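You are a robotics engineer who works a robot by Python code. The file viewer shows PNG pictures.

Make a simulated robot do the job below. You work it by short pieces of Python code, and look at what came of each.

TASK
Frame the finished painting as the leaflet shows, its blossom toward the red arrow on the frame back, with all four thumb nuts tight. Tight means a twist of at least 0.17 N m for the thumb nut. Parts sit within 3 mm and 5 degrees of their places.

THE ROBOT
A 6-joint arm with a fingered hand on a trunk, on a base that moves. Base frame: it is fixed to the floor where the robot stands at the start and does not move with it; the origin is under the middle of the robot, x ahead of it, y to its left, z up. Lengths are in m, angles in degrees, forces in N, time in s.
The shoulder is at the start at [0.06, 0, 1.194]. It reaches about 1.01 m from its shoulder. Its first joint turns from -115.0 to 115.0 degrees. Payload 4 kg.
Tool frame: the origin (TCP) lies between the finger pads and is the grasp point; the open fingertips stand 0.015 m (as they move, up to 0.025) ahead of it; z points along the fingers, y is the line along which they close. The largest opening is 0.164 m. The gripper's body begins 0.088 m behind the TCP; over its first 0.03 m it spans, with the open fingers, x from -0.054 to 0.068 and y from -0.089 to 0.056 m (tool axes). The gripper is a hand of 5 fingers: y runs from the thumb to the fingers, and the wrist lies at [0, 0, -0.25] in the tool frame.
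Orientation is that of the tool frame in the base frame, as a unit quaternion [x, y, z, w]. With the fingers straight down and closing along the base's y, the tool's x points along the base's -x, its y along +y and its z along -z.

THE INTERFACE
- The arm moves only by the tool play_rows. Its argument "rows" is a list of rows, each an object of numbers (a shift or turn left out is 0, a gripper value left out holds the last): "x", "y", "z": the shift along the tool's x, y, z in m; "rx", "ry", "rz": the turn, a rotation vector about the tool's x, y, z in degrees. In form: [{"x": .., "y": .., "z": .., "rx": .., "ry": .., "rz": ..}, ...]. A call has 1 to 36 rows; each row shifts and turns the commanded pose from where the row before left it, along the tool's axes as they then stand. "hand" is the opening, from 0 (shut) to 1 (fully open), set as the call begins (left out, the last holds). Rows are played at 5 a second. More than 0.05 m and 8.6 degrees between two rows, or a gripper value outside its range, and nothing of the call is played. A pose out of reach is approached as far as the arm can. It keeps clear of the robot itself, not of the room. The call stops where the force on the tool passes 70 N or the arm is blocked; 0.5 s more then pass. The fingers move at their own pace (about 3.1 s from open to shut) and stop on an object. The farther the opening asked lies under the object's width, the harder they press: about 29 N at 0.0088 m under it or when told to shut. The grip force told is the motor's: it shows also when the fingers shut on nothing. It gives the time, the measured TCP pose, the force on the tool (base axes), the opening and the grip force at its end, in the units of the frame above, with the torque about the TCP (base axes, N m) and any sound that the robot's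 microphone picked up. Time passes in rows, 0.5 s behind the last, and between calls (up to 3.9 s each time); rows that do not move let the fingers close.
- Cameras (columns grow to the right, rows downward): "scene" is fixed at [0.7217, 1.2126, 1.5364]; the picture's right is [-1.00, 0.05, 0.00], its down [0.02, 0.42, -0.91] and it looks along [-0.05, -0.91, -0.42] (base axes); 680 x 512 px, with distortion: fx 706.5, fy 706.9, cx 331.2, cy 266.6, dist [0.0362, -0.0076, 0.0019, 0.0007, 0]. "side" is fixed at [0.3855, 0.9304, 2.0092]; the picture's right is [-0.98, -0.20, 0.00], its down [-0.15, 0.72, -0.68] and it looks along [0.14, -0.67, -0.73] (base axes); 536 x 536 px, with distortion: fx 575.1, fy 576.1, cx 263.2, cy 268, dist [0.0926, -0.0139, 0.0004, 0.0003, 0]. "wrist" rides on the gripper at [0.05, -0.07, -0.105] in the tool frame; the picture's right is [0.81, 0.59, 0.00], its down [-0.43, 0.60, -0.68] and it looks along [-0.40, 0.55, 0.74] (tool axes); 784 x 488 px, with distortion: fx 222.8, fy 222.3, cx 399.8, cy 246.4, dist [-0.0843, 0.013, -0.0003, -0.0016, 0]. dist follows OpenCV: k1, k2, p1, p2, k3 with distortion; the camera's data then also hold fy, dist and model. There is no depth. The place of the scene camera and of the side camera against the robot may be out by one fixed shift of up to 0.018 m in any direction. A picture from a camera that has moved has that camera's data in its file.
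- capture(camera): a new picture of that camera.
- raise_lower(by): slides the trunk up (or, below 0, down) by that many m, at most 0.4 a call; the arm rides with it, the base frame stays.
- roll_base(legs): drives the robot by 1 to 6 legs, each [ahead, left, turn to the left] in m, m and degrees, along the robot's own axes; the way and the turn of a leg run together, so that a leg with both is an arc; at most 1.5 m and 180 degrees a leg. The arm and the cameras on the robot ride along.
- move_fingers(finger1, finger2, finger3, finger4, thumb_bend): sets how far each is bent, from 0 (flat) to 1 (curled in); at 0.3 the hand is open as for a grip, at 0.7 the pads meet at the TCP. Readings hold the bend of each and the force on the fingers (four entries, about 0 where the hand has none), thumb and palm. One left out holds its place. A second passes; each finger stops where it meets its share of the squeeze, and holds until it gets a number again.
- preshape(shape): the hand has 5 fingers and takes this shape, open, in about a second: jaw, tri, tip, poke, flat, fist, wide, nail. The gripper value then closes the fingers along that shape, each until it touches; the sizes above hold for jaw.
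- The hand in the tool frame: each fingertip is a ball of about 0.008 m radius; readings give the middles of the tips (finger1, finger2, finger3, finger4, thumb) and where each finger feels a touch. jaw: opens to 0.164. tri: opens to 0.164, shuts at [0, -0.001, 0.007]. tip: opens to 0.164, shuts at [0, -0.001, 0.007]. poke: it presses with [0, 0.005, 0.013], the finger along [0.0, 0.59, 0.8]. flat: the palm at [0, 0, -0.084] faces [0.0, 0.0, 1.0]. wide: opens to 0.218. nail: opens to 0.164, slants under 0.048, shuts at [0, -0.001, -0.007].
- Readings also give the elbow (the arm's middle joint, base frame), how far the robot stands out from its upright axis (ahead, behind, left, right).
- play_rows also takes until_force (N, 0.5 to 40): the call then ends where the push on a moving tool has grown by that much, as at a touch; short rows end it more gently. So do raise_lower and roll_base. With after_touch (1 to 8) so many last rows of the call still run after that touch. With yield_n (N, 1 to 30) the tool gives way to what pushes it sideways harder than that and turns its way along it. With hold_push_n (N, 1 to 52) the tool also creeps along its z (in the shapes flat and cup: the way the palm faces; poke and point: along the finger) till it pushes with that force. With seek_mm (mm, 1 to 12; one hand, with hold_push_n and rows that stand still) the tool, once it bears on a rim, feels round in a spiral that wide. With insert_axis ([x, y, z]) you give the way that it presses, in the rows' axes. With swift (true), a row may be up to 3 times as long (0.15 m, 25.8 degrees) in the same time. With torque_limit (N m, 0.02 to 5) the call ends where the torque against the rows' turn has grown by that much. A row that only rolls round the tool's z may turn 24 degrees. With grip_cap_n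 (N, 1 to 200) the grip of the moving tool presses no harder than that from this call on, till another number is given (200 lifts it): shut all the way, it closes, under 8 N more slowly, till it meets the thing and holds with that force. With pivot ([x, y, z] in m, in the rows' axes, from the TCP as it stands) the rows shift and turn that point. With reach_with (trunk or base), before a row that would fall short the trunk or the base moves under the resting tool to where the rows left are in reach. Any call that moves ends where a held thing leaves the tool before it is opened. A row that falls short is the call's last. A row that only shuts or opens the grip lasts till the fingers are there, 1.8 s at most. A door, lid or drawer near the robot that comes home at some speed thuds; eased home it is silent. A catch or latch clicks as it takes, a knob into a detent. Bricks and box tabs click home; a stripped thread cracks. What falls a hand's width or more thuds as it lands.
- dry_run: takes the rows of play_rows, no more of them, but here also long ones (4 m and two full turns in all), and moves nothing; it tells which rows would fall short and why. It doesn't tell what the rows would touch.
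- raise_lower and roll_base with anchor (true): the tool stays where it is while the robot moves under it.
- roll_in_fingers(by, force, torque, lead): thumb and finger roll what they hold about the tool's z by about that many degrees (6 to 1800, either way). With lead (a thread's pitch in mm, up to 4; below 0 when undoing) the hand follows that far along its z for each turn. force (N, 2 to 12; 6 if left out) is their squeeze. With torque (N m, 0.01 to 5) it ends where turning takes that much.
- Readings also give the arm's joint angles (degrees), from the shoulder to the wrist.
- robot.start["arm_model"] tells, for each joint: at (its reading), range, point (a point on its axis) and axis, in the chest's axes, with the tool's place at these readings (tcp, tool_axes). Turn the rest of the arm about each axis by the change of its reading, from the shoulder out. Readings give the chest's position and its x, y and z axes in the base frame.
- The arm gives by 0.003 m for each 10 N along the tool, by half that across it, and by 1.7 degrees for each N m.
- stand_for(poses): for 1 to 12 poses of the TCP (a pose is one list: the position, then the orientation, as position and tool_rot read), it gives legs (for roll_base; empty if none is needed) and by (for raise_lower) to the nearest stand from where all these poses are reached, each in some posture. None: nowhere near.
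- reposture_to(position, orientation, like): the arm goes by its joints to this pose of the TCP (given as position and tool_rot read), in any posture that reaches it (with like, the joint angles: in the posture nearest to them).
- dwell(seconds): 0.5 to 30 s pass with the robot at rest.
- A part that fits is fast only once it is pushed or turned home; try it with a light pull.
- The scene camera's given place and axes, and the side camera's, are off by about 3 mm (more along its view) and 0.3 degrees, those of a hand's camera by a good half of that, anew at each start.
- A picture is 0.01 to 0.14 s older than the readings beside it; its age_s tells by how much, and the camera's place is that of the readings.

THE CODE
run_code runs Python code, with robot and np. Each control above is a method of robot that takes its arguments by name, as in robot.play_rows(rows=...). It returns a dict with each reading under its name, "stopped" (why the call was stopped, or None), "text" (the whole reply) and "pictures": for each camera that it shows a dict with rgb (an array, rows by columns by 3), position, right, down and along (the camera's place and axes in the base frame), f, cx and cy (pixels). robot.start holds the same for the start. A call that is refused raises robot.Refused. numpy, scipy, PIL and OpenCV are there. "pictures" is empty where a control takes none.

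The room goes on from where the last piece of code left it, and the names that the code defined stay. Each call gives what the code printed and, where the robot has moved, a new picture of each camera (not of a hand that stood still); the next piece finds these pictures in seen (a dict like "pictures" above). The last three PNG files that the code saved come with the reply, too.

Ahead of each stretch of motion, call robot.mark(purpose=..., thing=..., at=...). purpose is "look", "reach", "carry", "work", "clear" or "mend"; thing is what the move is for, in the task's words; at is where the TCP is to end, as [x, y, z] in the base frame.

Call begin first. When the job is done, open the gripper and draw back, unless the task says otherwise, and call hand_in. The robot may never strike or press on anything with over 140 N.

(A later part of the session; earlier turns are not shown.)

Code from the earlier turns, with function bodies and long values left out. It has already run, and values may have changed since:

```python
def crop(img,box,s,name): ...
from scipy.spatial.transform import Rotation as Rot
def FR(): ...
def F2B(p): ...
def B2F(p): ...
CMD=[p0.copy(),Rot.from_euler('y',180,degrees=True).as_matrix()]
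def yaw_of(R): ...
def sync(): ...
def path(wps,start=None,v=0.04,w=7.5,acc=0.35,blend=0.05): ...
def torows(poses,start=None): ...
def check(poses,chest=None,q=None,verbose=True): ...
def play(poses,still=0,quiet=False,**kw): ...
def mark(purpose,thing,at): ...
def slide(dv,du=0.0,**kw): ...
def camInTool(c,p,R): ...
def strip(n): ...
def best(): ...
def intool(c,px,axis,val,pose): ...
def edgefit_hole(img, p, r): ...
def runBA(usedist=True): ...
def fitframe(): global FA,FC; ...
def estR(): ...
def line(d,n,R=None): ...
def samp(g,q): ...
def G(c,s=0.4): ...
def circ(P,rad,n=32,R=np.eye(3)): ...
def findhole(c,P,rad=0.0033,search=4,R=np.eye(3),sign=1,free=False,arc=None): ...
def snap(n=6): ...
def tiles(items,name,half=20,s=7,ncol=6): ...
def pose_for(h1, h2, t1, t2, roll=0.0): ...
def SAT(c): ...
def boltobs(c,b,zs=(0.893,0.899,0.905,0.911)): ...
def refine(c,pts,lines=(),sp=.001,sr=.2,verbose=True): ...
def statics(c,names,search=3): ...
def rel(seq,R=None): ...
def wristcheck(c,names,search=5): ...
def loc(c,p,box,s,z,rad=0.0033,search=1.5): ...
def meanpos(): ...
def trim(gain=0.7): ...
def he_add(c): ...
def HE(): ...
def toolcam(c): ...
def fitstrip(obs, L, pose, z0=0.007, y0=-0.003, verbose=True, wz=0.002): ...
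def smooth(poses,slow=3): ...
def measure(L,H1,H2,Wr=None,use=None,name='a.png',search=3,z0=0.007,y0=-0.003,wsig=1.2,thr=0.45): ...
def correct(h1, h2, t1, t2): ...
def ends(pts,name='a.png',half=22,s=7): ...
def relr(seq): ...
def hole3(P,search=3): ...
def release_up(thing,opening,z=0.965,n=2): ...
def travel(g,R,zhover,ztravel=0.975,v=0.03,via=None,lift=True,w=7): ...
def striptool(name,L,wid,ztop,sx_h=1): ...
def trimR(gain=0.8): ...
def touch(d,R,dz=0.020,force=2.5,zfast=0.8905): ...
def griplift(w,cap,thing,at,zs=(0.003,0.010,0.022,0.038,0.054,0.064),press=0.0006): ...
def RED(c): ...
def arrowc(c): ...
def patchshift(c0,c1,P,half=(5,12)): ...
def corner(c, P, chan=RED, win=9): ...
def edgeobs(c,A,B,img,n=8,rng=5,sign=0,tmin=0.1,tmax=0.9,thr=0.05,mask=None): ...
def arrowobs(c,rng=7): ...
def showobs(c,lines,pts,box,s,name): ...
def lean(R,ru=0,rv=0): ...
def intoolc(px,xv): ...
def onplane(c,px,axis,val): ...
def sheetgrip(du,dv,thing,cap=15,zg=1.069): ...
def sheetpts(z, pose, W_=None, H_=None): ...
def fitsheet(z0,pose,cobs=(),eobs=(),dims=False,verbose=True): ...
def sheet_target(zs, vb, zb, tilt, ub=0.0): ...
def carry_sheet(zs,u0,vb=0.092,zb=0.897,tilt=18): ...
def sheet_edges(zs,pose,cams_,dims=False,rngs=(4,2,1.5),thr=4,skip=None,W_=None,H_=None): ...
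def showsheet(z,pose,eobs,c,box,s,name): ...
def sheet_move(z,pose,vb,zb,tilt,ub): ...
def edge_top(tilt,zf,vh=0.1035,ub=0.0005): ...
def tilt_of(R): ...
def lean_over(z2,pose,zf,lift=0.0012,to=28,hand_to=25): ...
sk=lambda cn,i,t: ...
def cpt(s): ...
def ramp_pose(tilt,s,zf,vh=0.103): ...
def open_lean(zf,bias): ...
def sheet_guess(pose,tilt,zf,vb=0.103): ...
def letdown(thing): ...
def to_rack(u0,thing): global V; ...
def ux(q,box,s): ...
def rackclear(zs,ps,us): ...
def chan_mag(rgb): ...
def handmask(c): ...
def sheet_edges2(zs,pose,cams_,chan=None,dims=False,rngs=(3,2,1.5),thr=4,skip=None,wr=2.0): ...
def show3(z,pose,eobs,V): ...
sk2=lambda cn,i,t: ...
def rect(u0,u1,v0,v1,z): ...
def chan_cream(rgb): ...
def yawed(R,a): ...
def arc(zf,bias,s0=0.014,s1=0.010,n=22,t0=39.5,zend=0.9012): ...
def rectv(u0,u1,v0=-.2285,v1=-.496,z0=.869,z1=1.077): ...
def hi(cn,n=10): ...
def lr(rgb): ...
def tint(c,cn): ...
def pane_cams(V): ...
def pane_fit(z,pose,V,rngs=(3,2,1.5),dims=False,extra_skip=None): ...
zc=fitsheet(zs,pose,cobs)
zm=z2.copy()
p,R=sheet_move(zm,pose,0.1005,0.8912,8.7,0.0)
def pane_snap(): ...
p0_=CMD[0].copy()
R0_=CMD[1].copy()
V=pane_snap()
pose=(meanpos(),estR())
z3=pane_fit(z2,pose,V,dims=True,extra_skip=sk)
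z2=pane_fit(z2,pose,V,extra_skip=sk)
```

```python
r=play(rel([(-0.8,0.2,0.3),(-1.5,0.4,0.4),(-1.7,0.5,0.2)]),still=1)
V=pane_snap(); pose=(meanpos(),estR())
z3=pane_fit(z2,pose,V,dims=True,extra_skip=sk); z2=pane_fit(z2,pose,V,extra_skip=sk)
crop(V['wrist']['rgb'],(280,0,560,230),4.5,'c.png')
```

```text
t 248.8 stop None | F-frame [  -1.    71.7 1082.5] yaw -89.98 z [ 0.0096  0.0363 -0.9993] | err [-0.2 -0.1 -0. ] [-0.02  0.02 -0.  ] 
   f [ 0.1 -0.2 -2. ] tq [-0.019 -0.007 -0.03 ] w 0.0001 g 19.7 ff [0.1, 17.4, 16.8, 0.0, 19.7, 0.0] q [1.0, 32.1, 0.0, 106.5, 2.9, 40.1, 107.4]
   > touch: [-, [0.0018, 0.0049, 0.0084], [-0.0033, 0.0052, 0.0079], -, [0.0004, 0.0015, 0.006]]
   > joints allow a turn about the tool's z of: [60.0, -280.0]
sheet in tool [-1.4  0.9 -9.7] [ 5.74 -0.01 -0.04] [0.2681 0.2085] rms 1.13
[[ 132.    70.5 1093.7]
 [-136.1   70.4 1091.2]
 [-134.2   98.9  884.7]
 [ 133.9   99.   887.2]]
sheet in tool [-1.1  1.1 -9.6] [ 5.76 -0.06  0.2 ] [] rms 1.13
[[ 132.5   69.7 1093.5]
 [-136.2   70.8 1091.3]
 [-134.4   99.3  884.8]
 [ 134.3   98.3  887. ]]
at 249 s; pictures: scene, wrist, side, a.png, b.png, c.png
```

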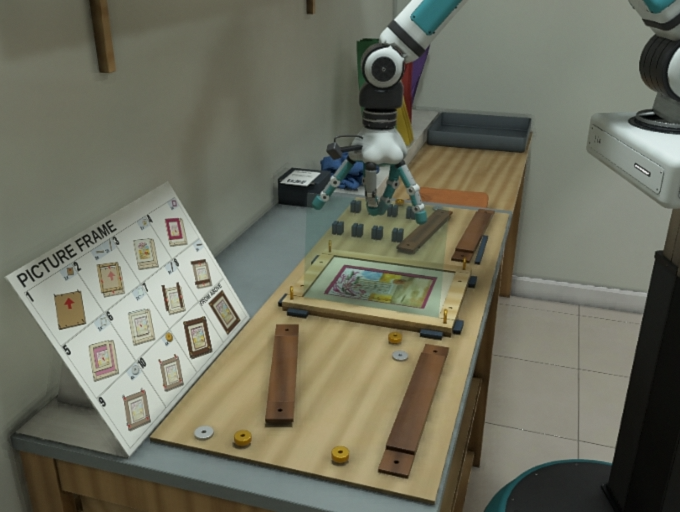

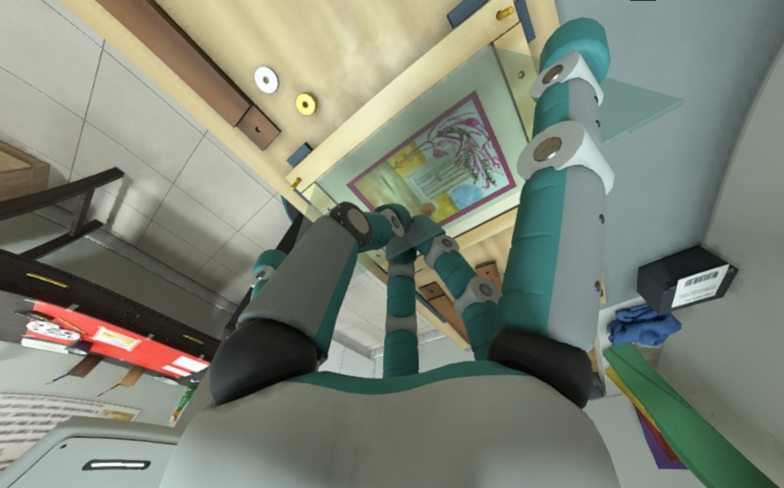

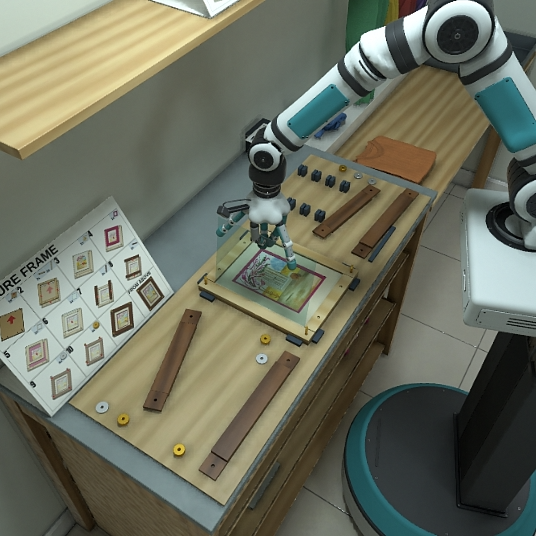

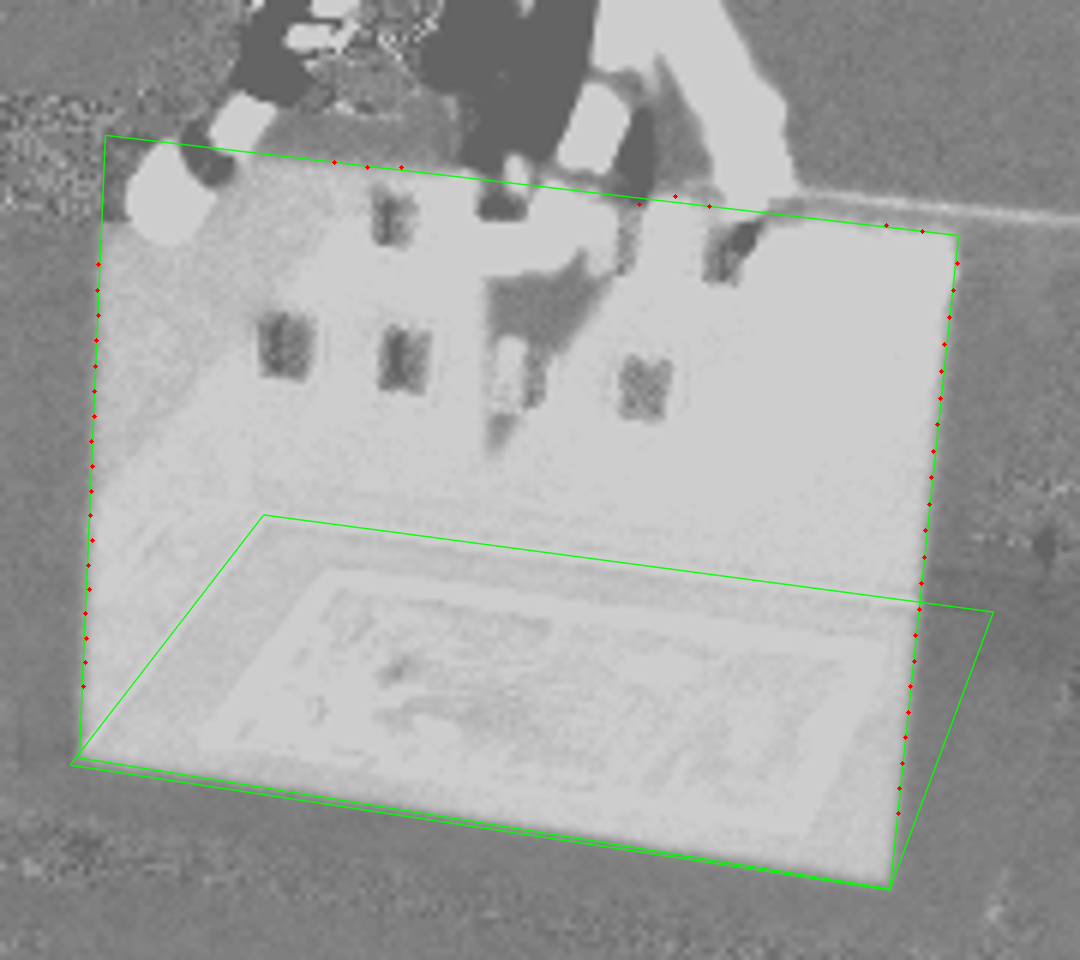

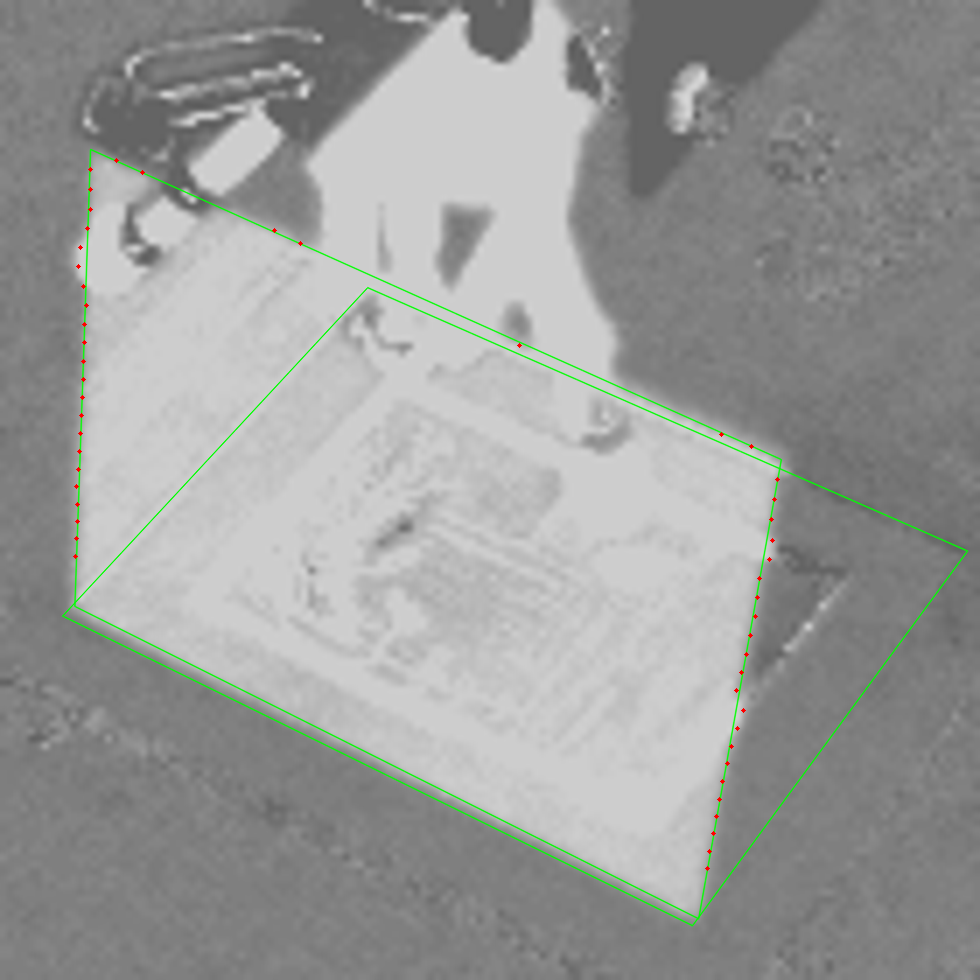

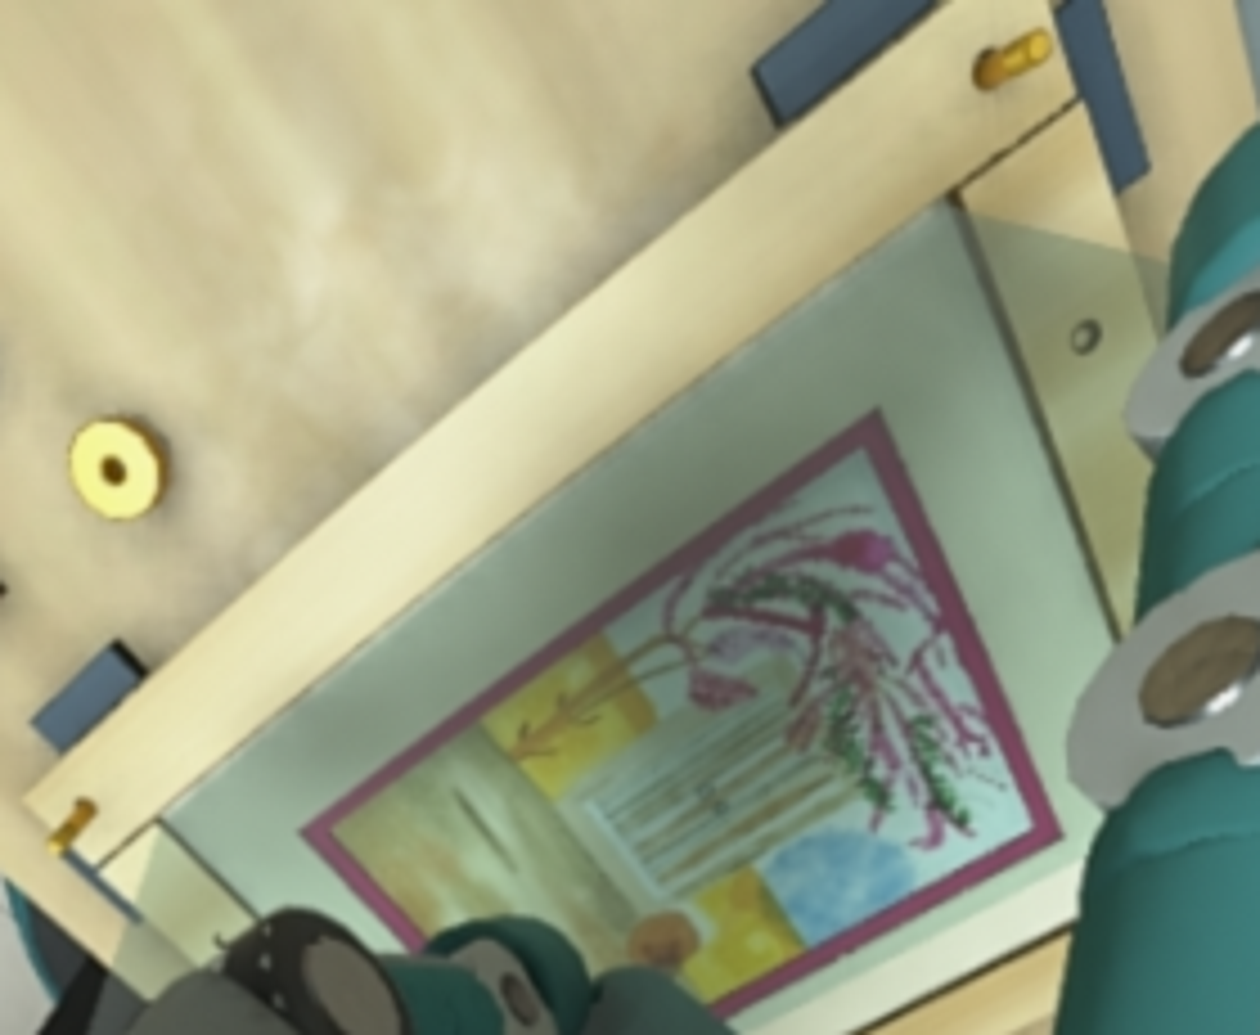

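```python
def lean_over2(top,pose,zf,vh,to=28,hand_to=25,du=0,n=12,extra=0.0003):
    topT=pose[1].T@(top-pose[0]); bias=CMD[0]-pose[0]; tf=B2F(top)
    Ls=np.hypot(vh-tf[1],tf[2]-zf); t0=np.arctan2(vh-tf[1],tf[2]-zf); h0=tilt_of(CMD[1]); R0_=CMD[1].copy(); print('L',Ls,'tilt',np.degrees(t0),'hand',h0)
    f=np.linspace(0,1,n+1)[1:]; f=0.3*f+0.7*(3*f**2-2*f**3); ps=[]
    for a in f:
        t=t0+(np.radians(to)-t0)*a; R=lean(R0_,ru=(hand_to-h0)*a); L_=Ls+extra*a
        ps.append((F2B([tf[0]+du*a,vh-L_*np.sin(t),zf+L_*np.cos(t)])-R@topT+bias,R))
    return ps
zf=0.8855
P=sheetpts(z2,pose); top=(P[0]+P[1])/2
mark('work','pane',ramp_pose(84,0.010,zf)[0])
ps=lean_over2(top,pose,zf,0.0995,du=0.0007)
r=play(ps)
V=pane_snap(); pose=(meanpos(),estR())
zg=sheet_guess(pose,28,zf,vb=0.1)
z2=pane_fit(zg,pose,V,rngs=(4,2,1.5),extra_skip=sk)
crop(V['wrist']['rgb'],(280,0,560,230),4.5,'c.png')
```

```text
L 0.20894645783841537 tilt 8.048079661930418 hand 2.1020089521018797
t 251.5 stop None | F-frame [   0.2    6.7 1061.7] yaw -89.87 z [ 0.01    0.4228 -0.9062] | err [ 0.3  0.3 -0. ] [ 0.01 -0.04  0.08] 
   f [ 0.7 -0.5 -1.9] tq [-0.06  -0.012  0.03 ] w 0.0001 g 20.1 ff [0.1, 18.0, 17.4, 0.0, 19.8, 0.1] q [19.1, 34.1, 0.0, 112.1, 41.0, 40.1, 58.2]
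   > touch: [-, [0.0028, 0.0052, 0.0078], [-0.0031, 0.0044, 0.0081], -, [-0.0002, 0.0016, 0.0051]]
   > joints allow a turn about the tool's z of: [110.0, -230.0]
sheet in tool [-0.7  2.9 -9.8] [ 2.64 -0.23  0.17] [] rms 0.95
[[ 133.4   -0.4 1070. ]
 [-135.3    0.6 1068.8]
 [-134.1   97.4  884.1]
 [ 134.6   96.4  885.3]]
at 252 s; pictures: scene, wrist, side, a.png, b.png, c.png
```

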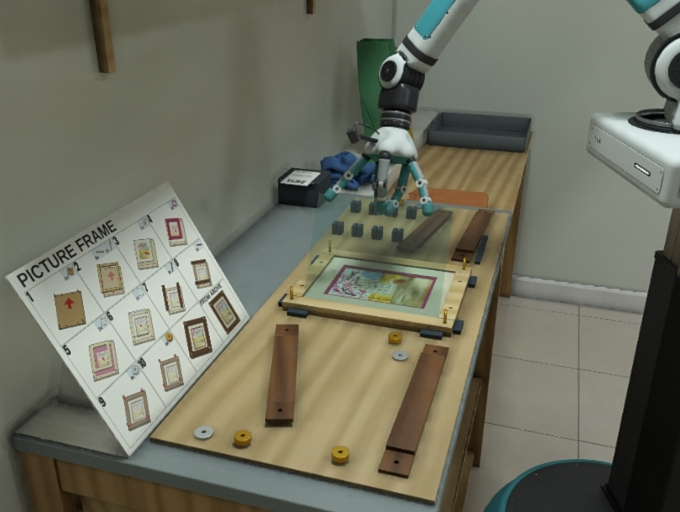

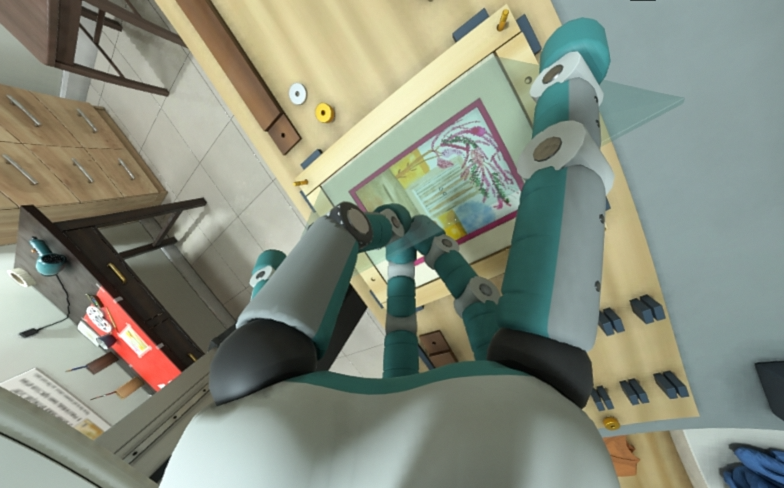

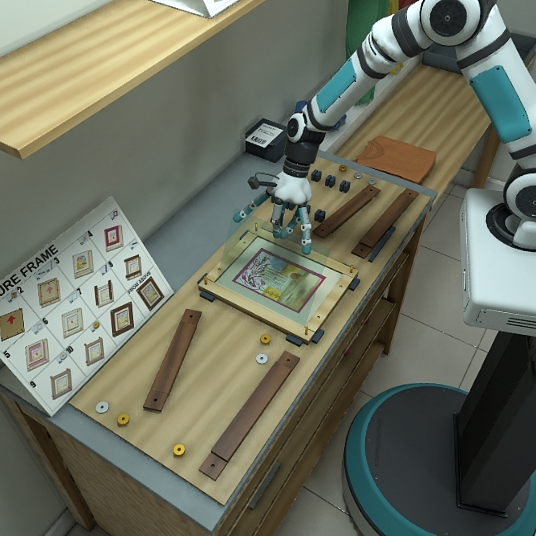

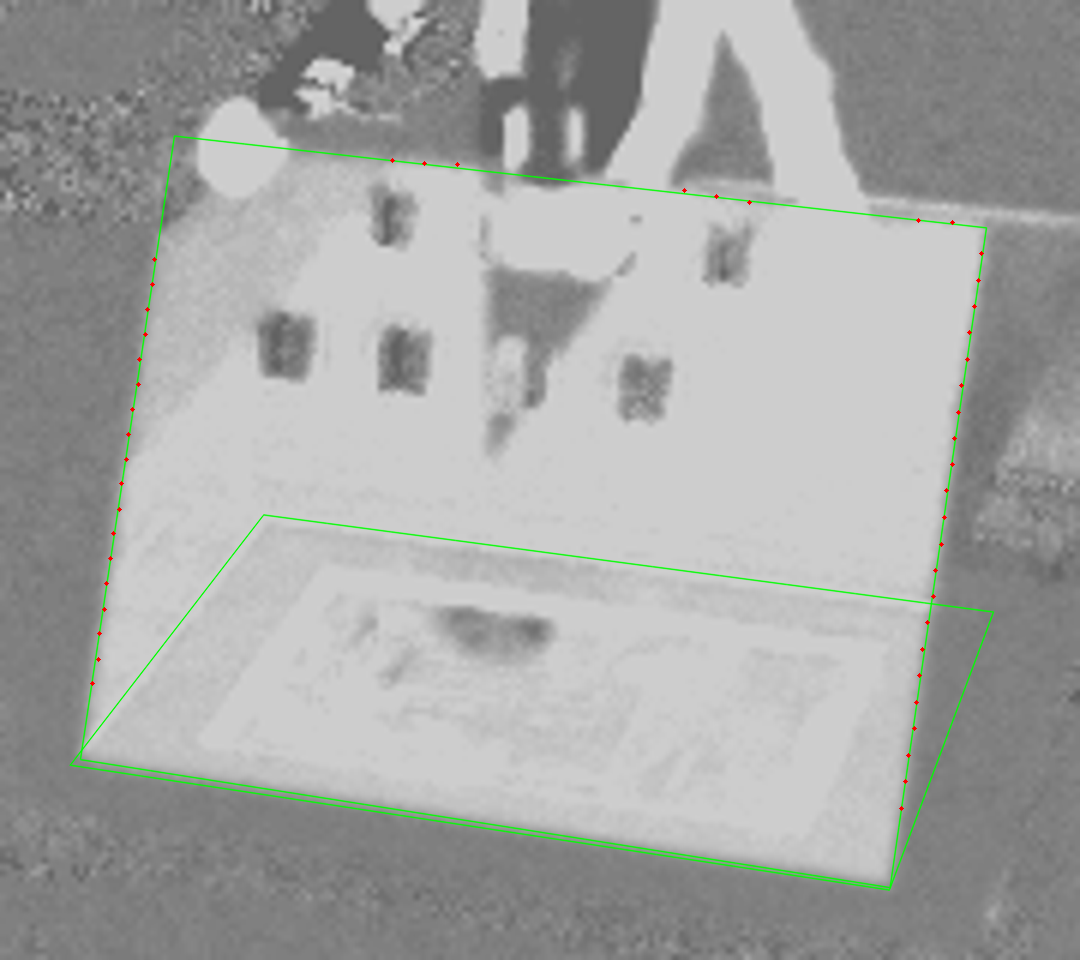

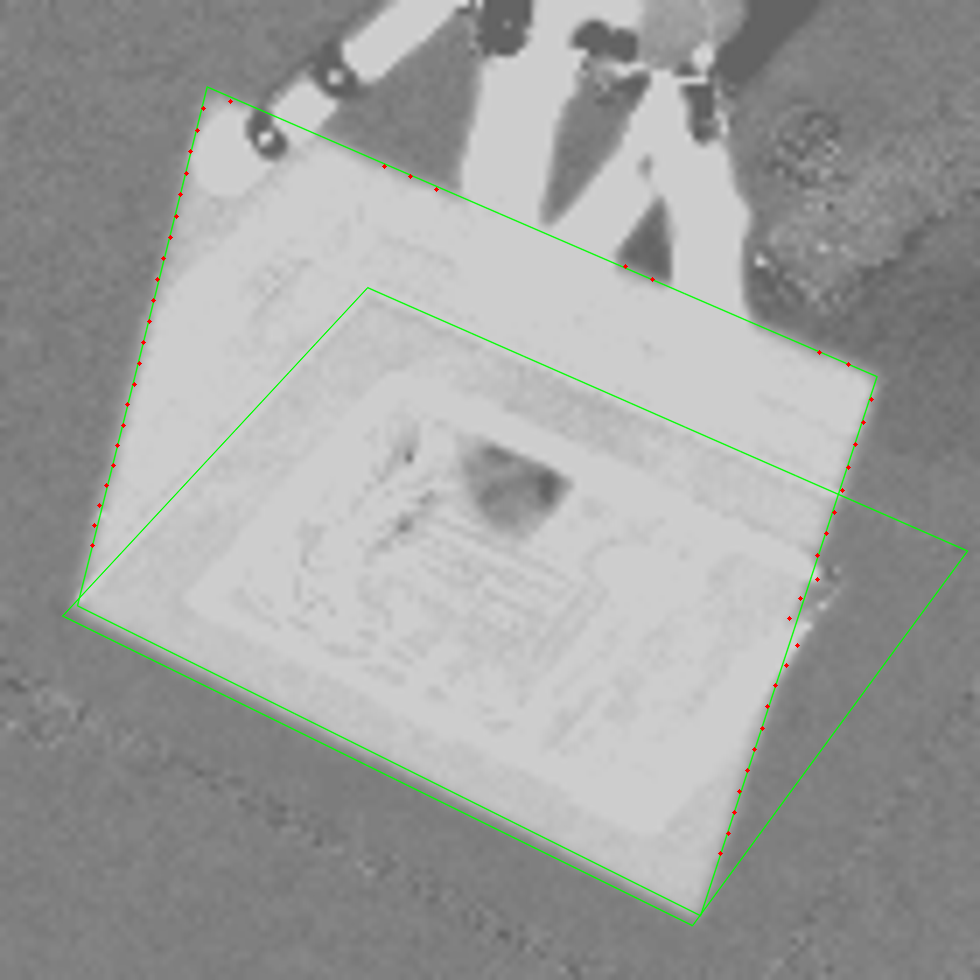

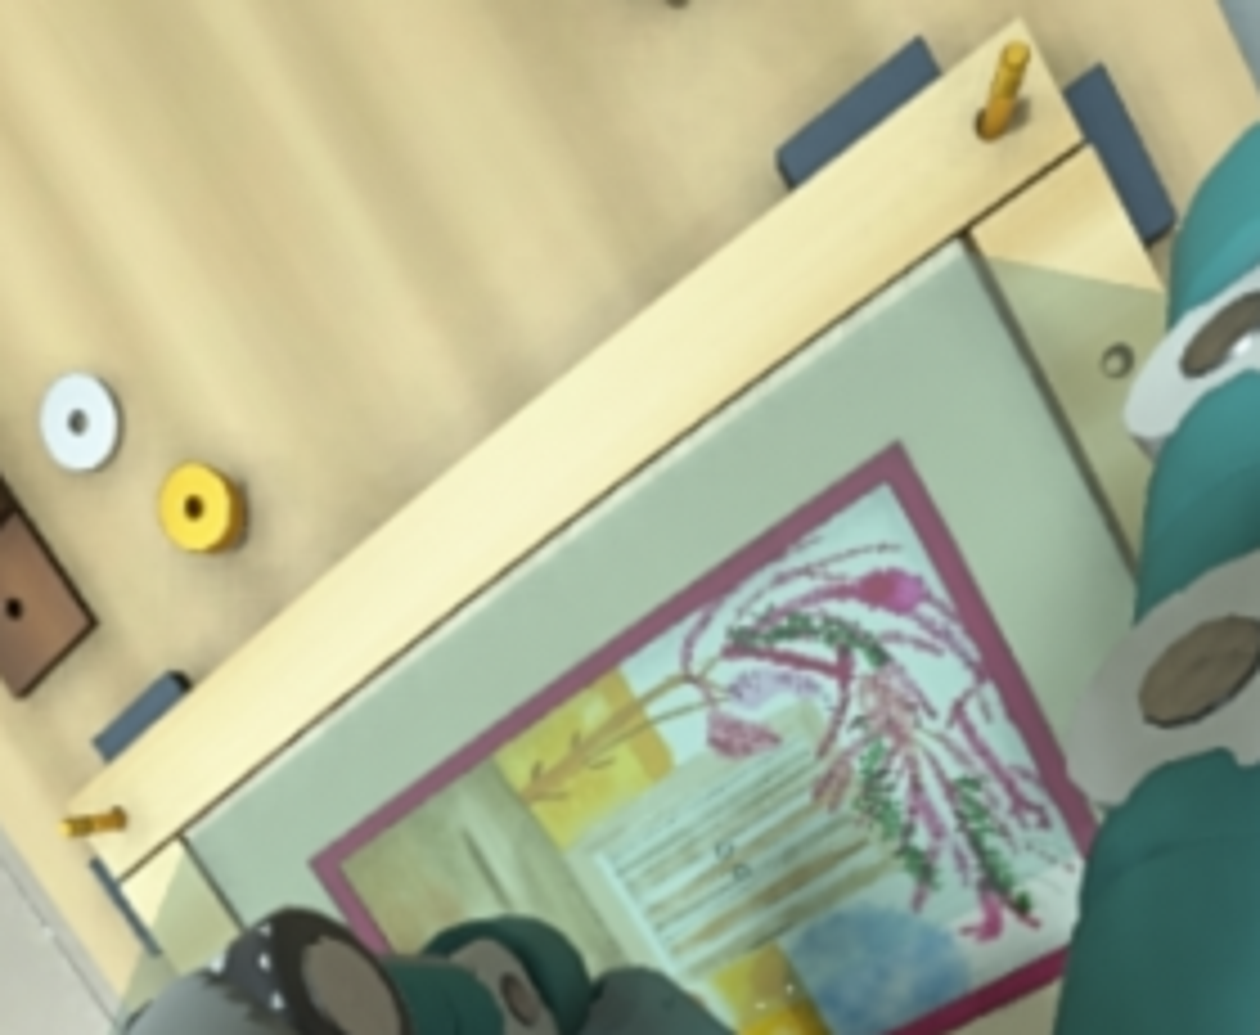

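```python
r=play(rel([(0,1.2,0),(0,2.8,-0.1),(0,4.3,-0.2),(0,5.3,-0.2)]),until_force=4)
V=pane_snap(); pose=(meanpos(),estR())
z2=pane_fit(z2,pose,V,rngs=(3,2,1.5),extra_skip=sk)
crop(V['wrist']['rgb'],(280,0,560,230),4.5,'c.png')
```

```text
t 253.1 stop None | F-frame [  -0.4   11.2 1062.5] yaw -89.99 z [ 0.0107  0.4209 -0.907 ] | err [-0.2 -0.5  1. ] [-0.1  -0.04 -0.04] 
   f [ 0.4 -1.3  0.1] tq [-0.05  -0.008  0.   ] w 0.0001 g 19.5 ff [0.0, 18.1, 17.6, 0.0, 19.9, 0.1] q [18.6, 34.1, 0.0, 112.1, 41.1, 39.8, 58.6]
   > touch: [-, [0.0033, 0.0047, 0.0082], [-0.004, 0.0047, 0.0082], -, [0.0009, 0.0017, 0.0047]]
   > joints allow a turn about the tool's z of: [110.0, -230.0]
sheet in tool [-0.5  3.4 -9.4] [ 3.01 -0.37  0.2 ] [] rms 0.82
[[ 133.4    3.4 1069.5]
 [-135.3    4.7 1068.9]
 [-134.3  102.2  884.6]
 [ 134.3  101.   885.3]]
at 253 s; pictures: scene, wrist, side, a.png, b.png, c.png
```

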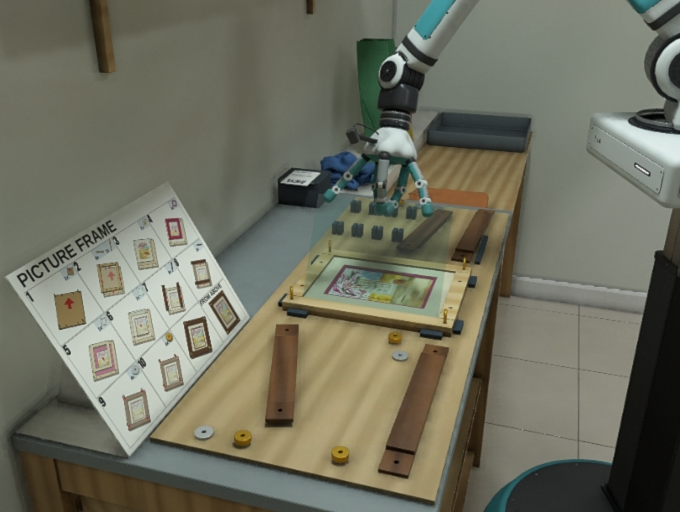

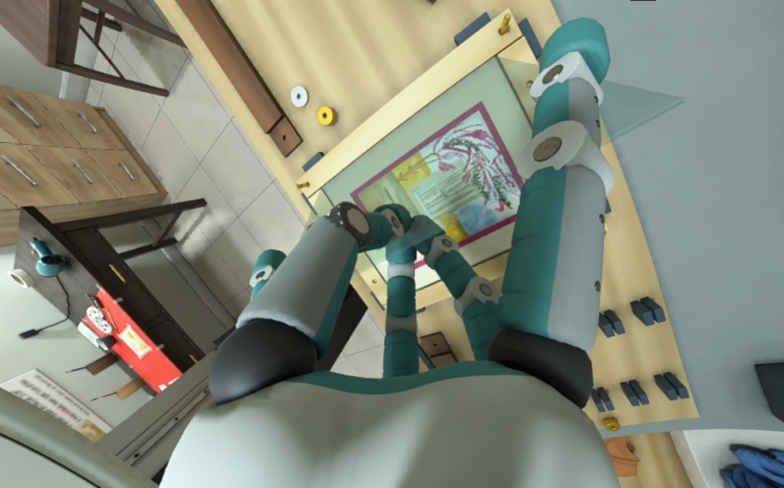

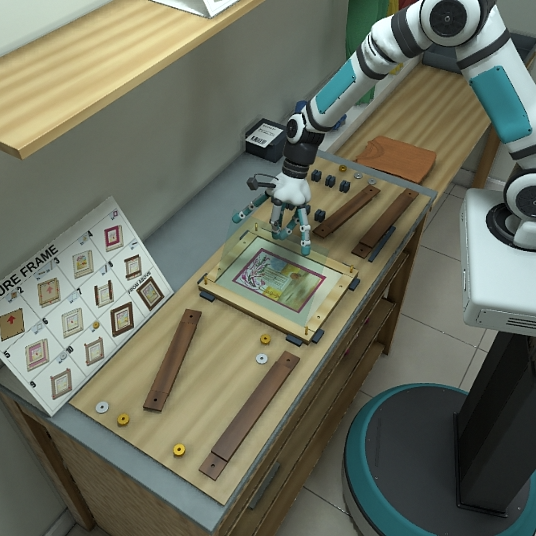

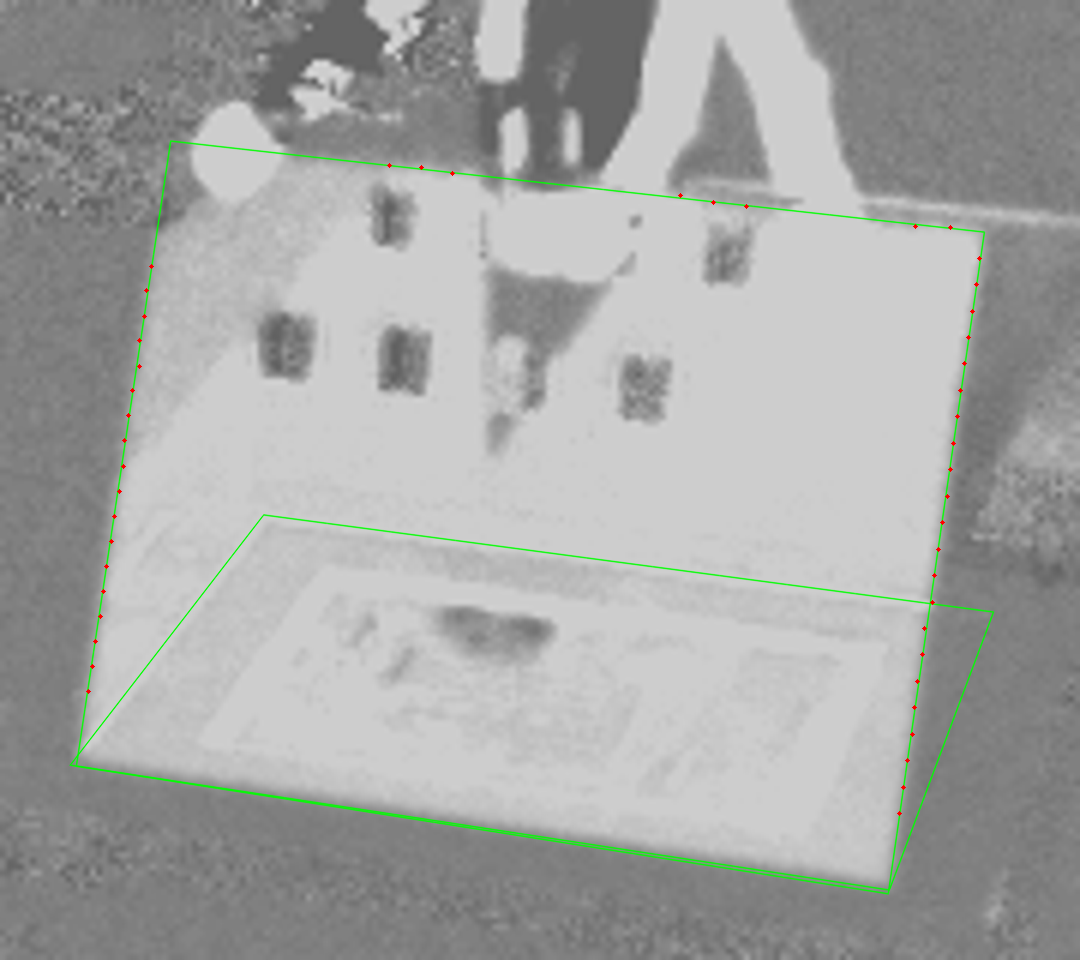

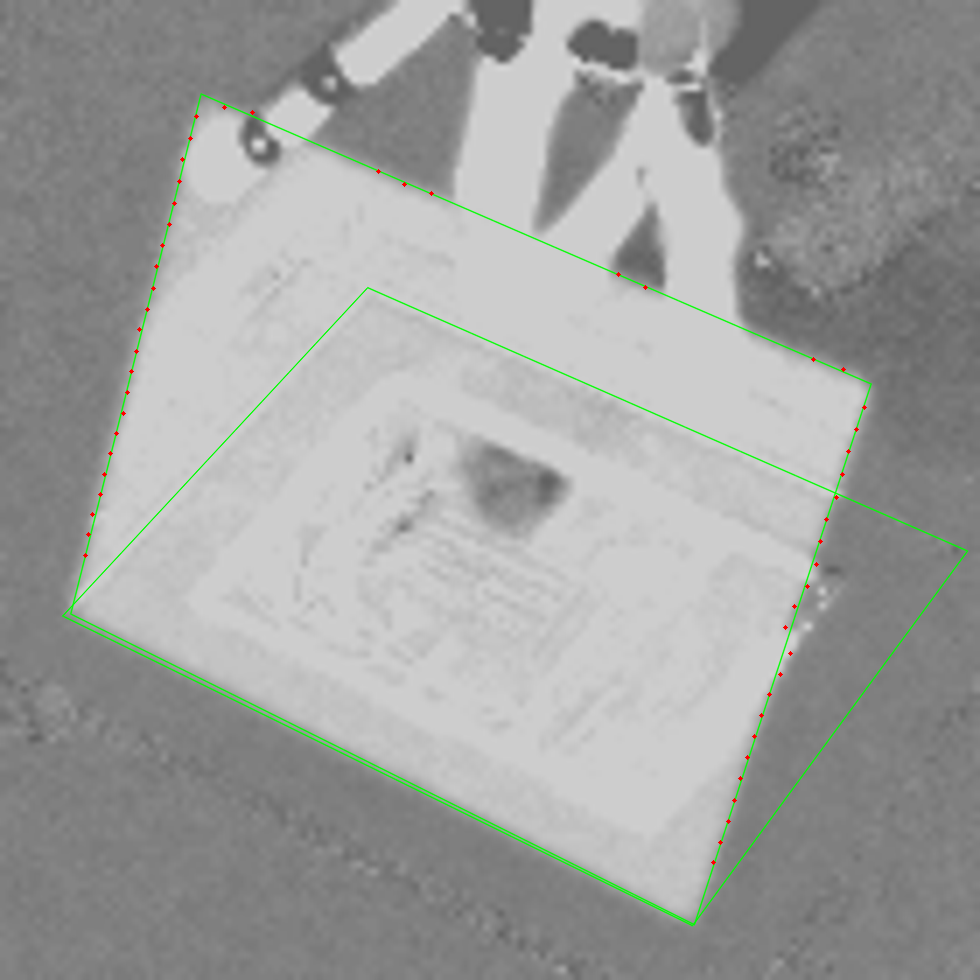

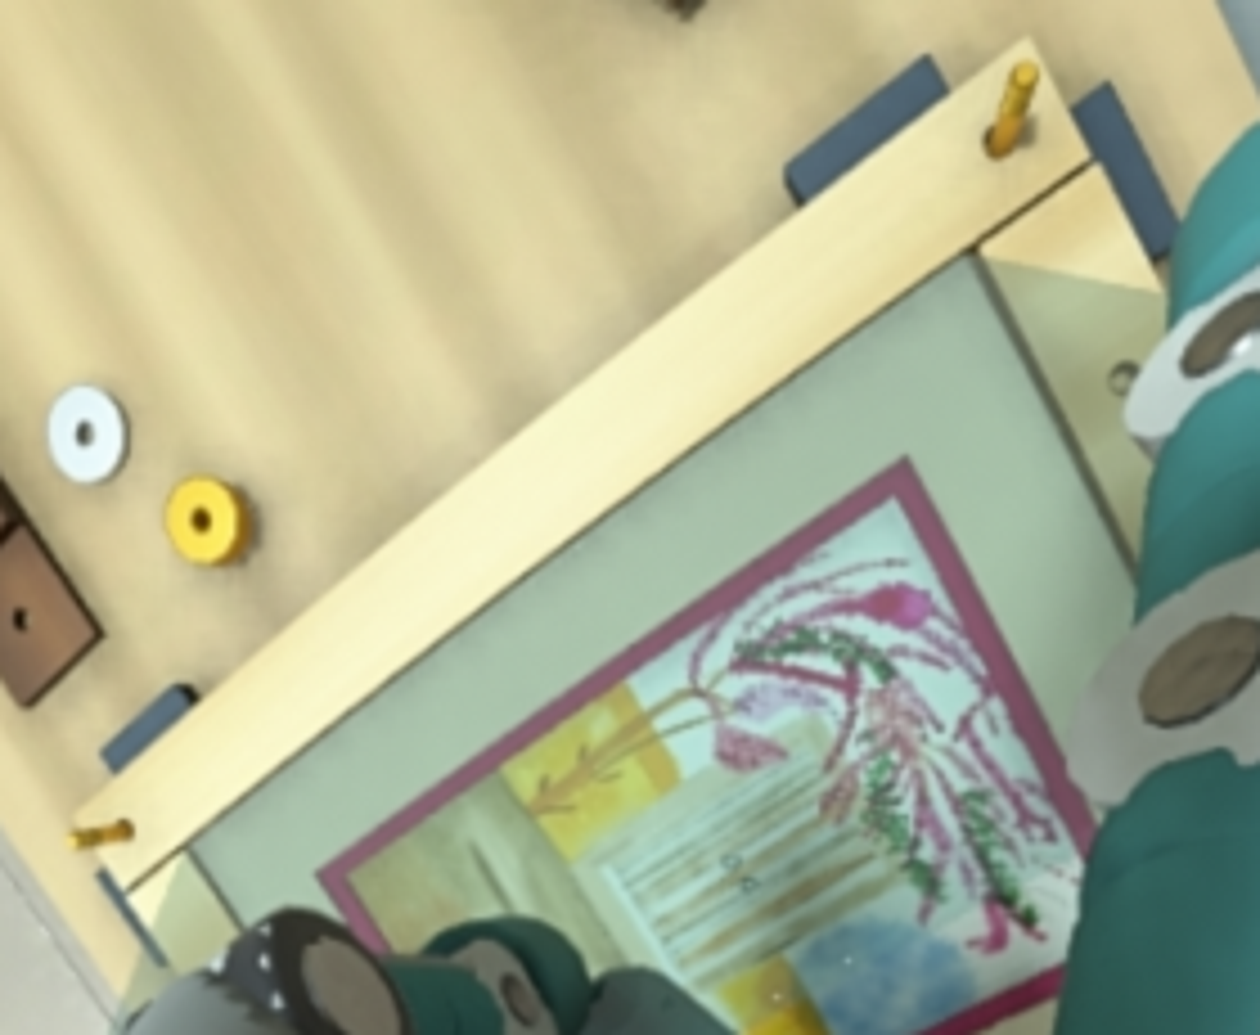

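```python
zf=0.885
bias=CMD[0]-pose[0]; play(open_lean(zf,bias),hand=0.10/0.164)
V=pane_snap(); pose=(meanpos(),estR())
zg=sheet_guess(pose,39.7,zf,vb=0.1025)
z2=pane_fit(zg,pose,V,rngs=(4,2,1.5),extra_skip=sk)
crop(V['wrist']['rgb'],(280,0,600,340),3,'c.png')
```

```text
shift in tool [0.2 3.1 5.5]
t 257.7 stop None | F-frame [   0.6   11.1 1056. ] yaw -90.22 z [ 0.0035  0.4196 -0.9077] | err [0.5 0.  0.8] [-0.19 -0.1  -0.26] 
   f [ 1.6 -0.3  0.9] tq [-0.025 -0.02  -0.01 ] w 0.1001 g 0.1 ff [0.0, 0.5, 0.1, 0.0, 0.0, 0.0] q [18.5, 35.1, 0.0, 111.5, 40.9, 39.8, 58.9]
   > touch: [-, [0.0344, 0.0392, 0.0042], -, -, -]
   > joints allow a turn about the tool's z of: [110.0, -230.0]
sheet in tool [-1.9 41.2 -9.7] [13.79  0.39  0.05] [] rms 1.04
[[ 132.7  -31.4 1048.2]
 [-136.   -29.1 1046.4]
 [-133.8  101.   883.4]
 [ 134.9   98.6  885.2]]
at 258 s; pictures: scene, wrist, side, a.png, b.png, c.png
```

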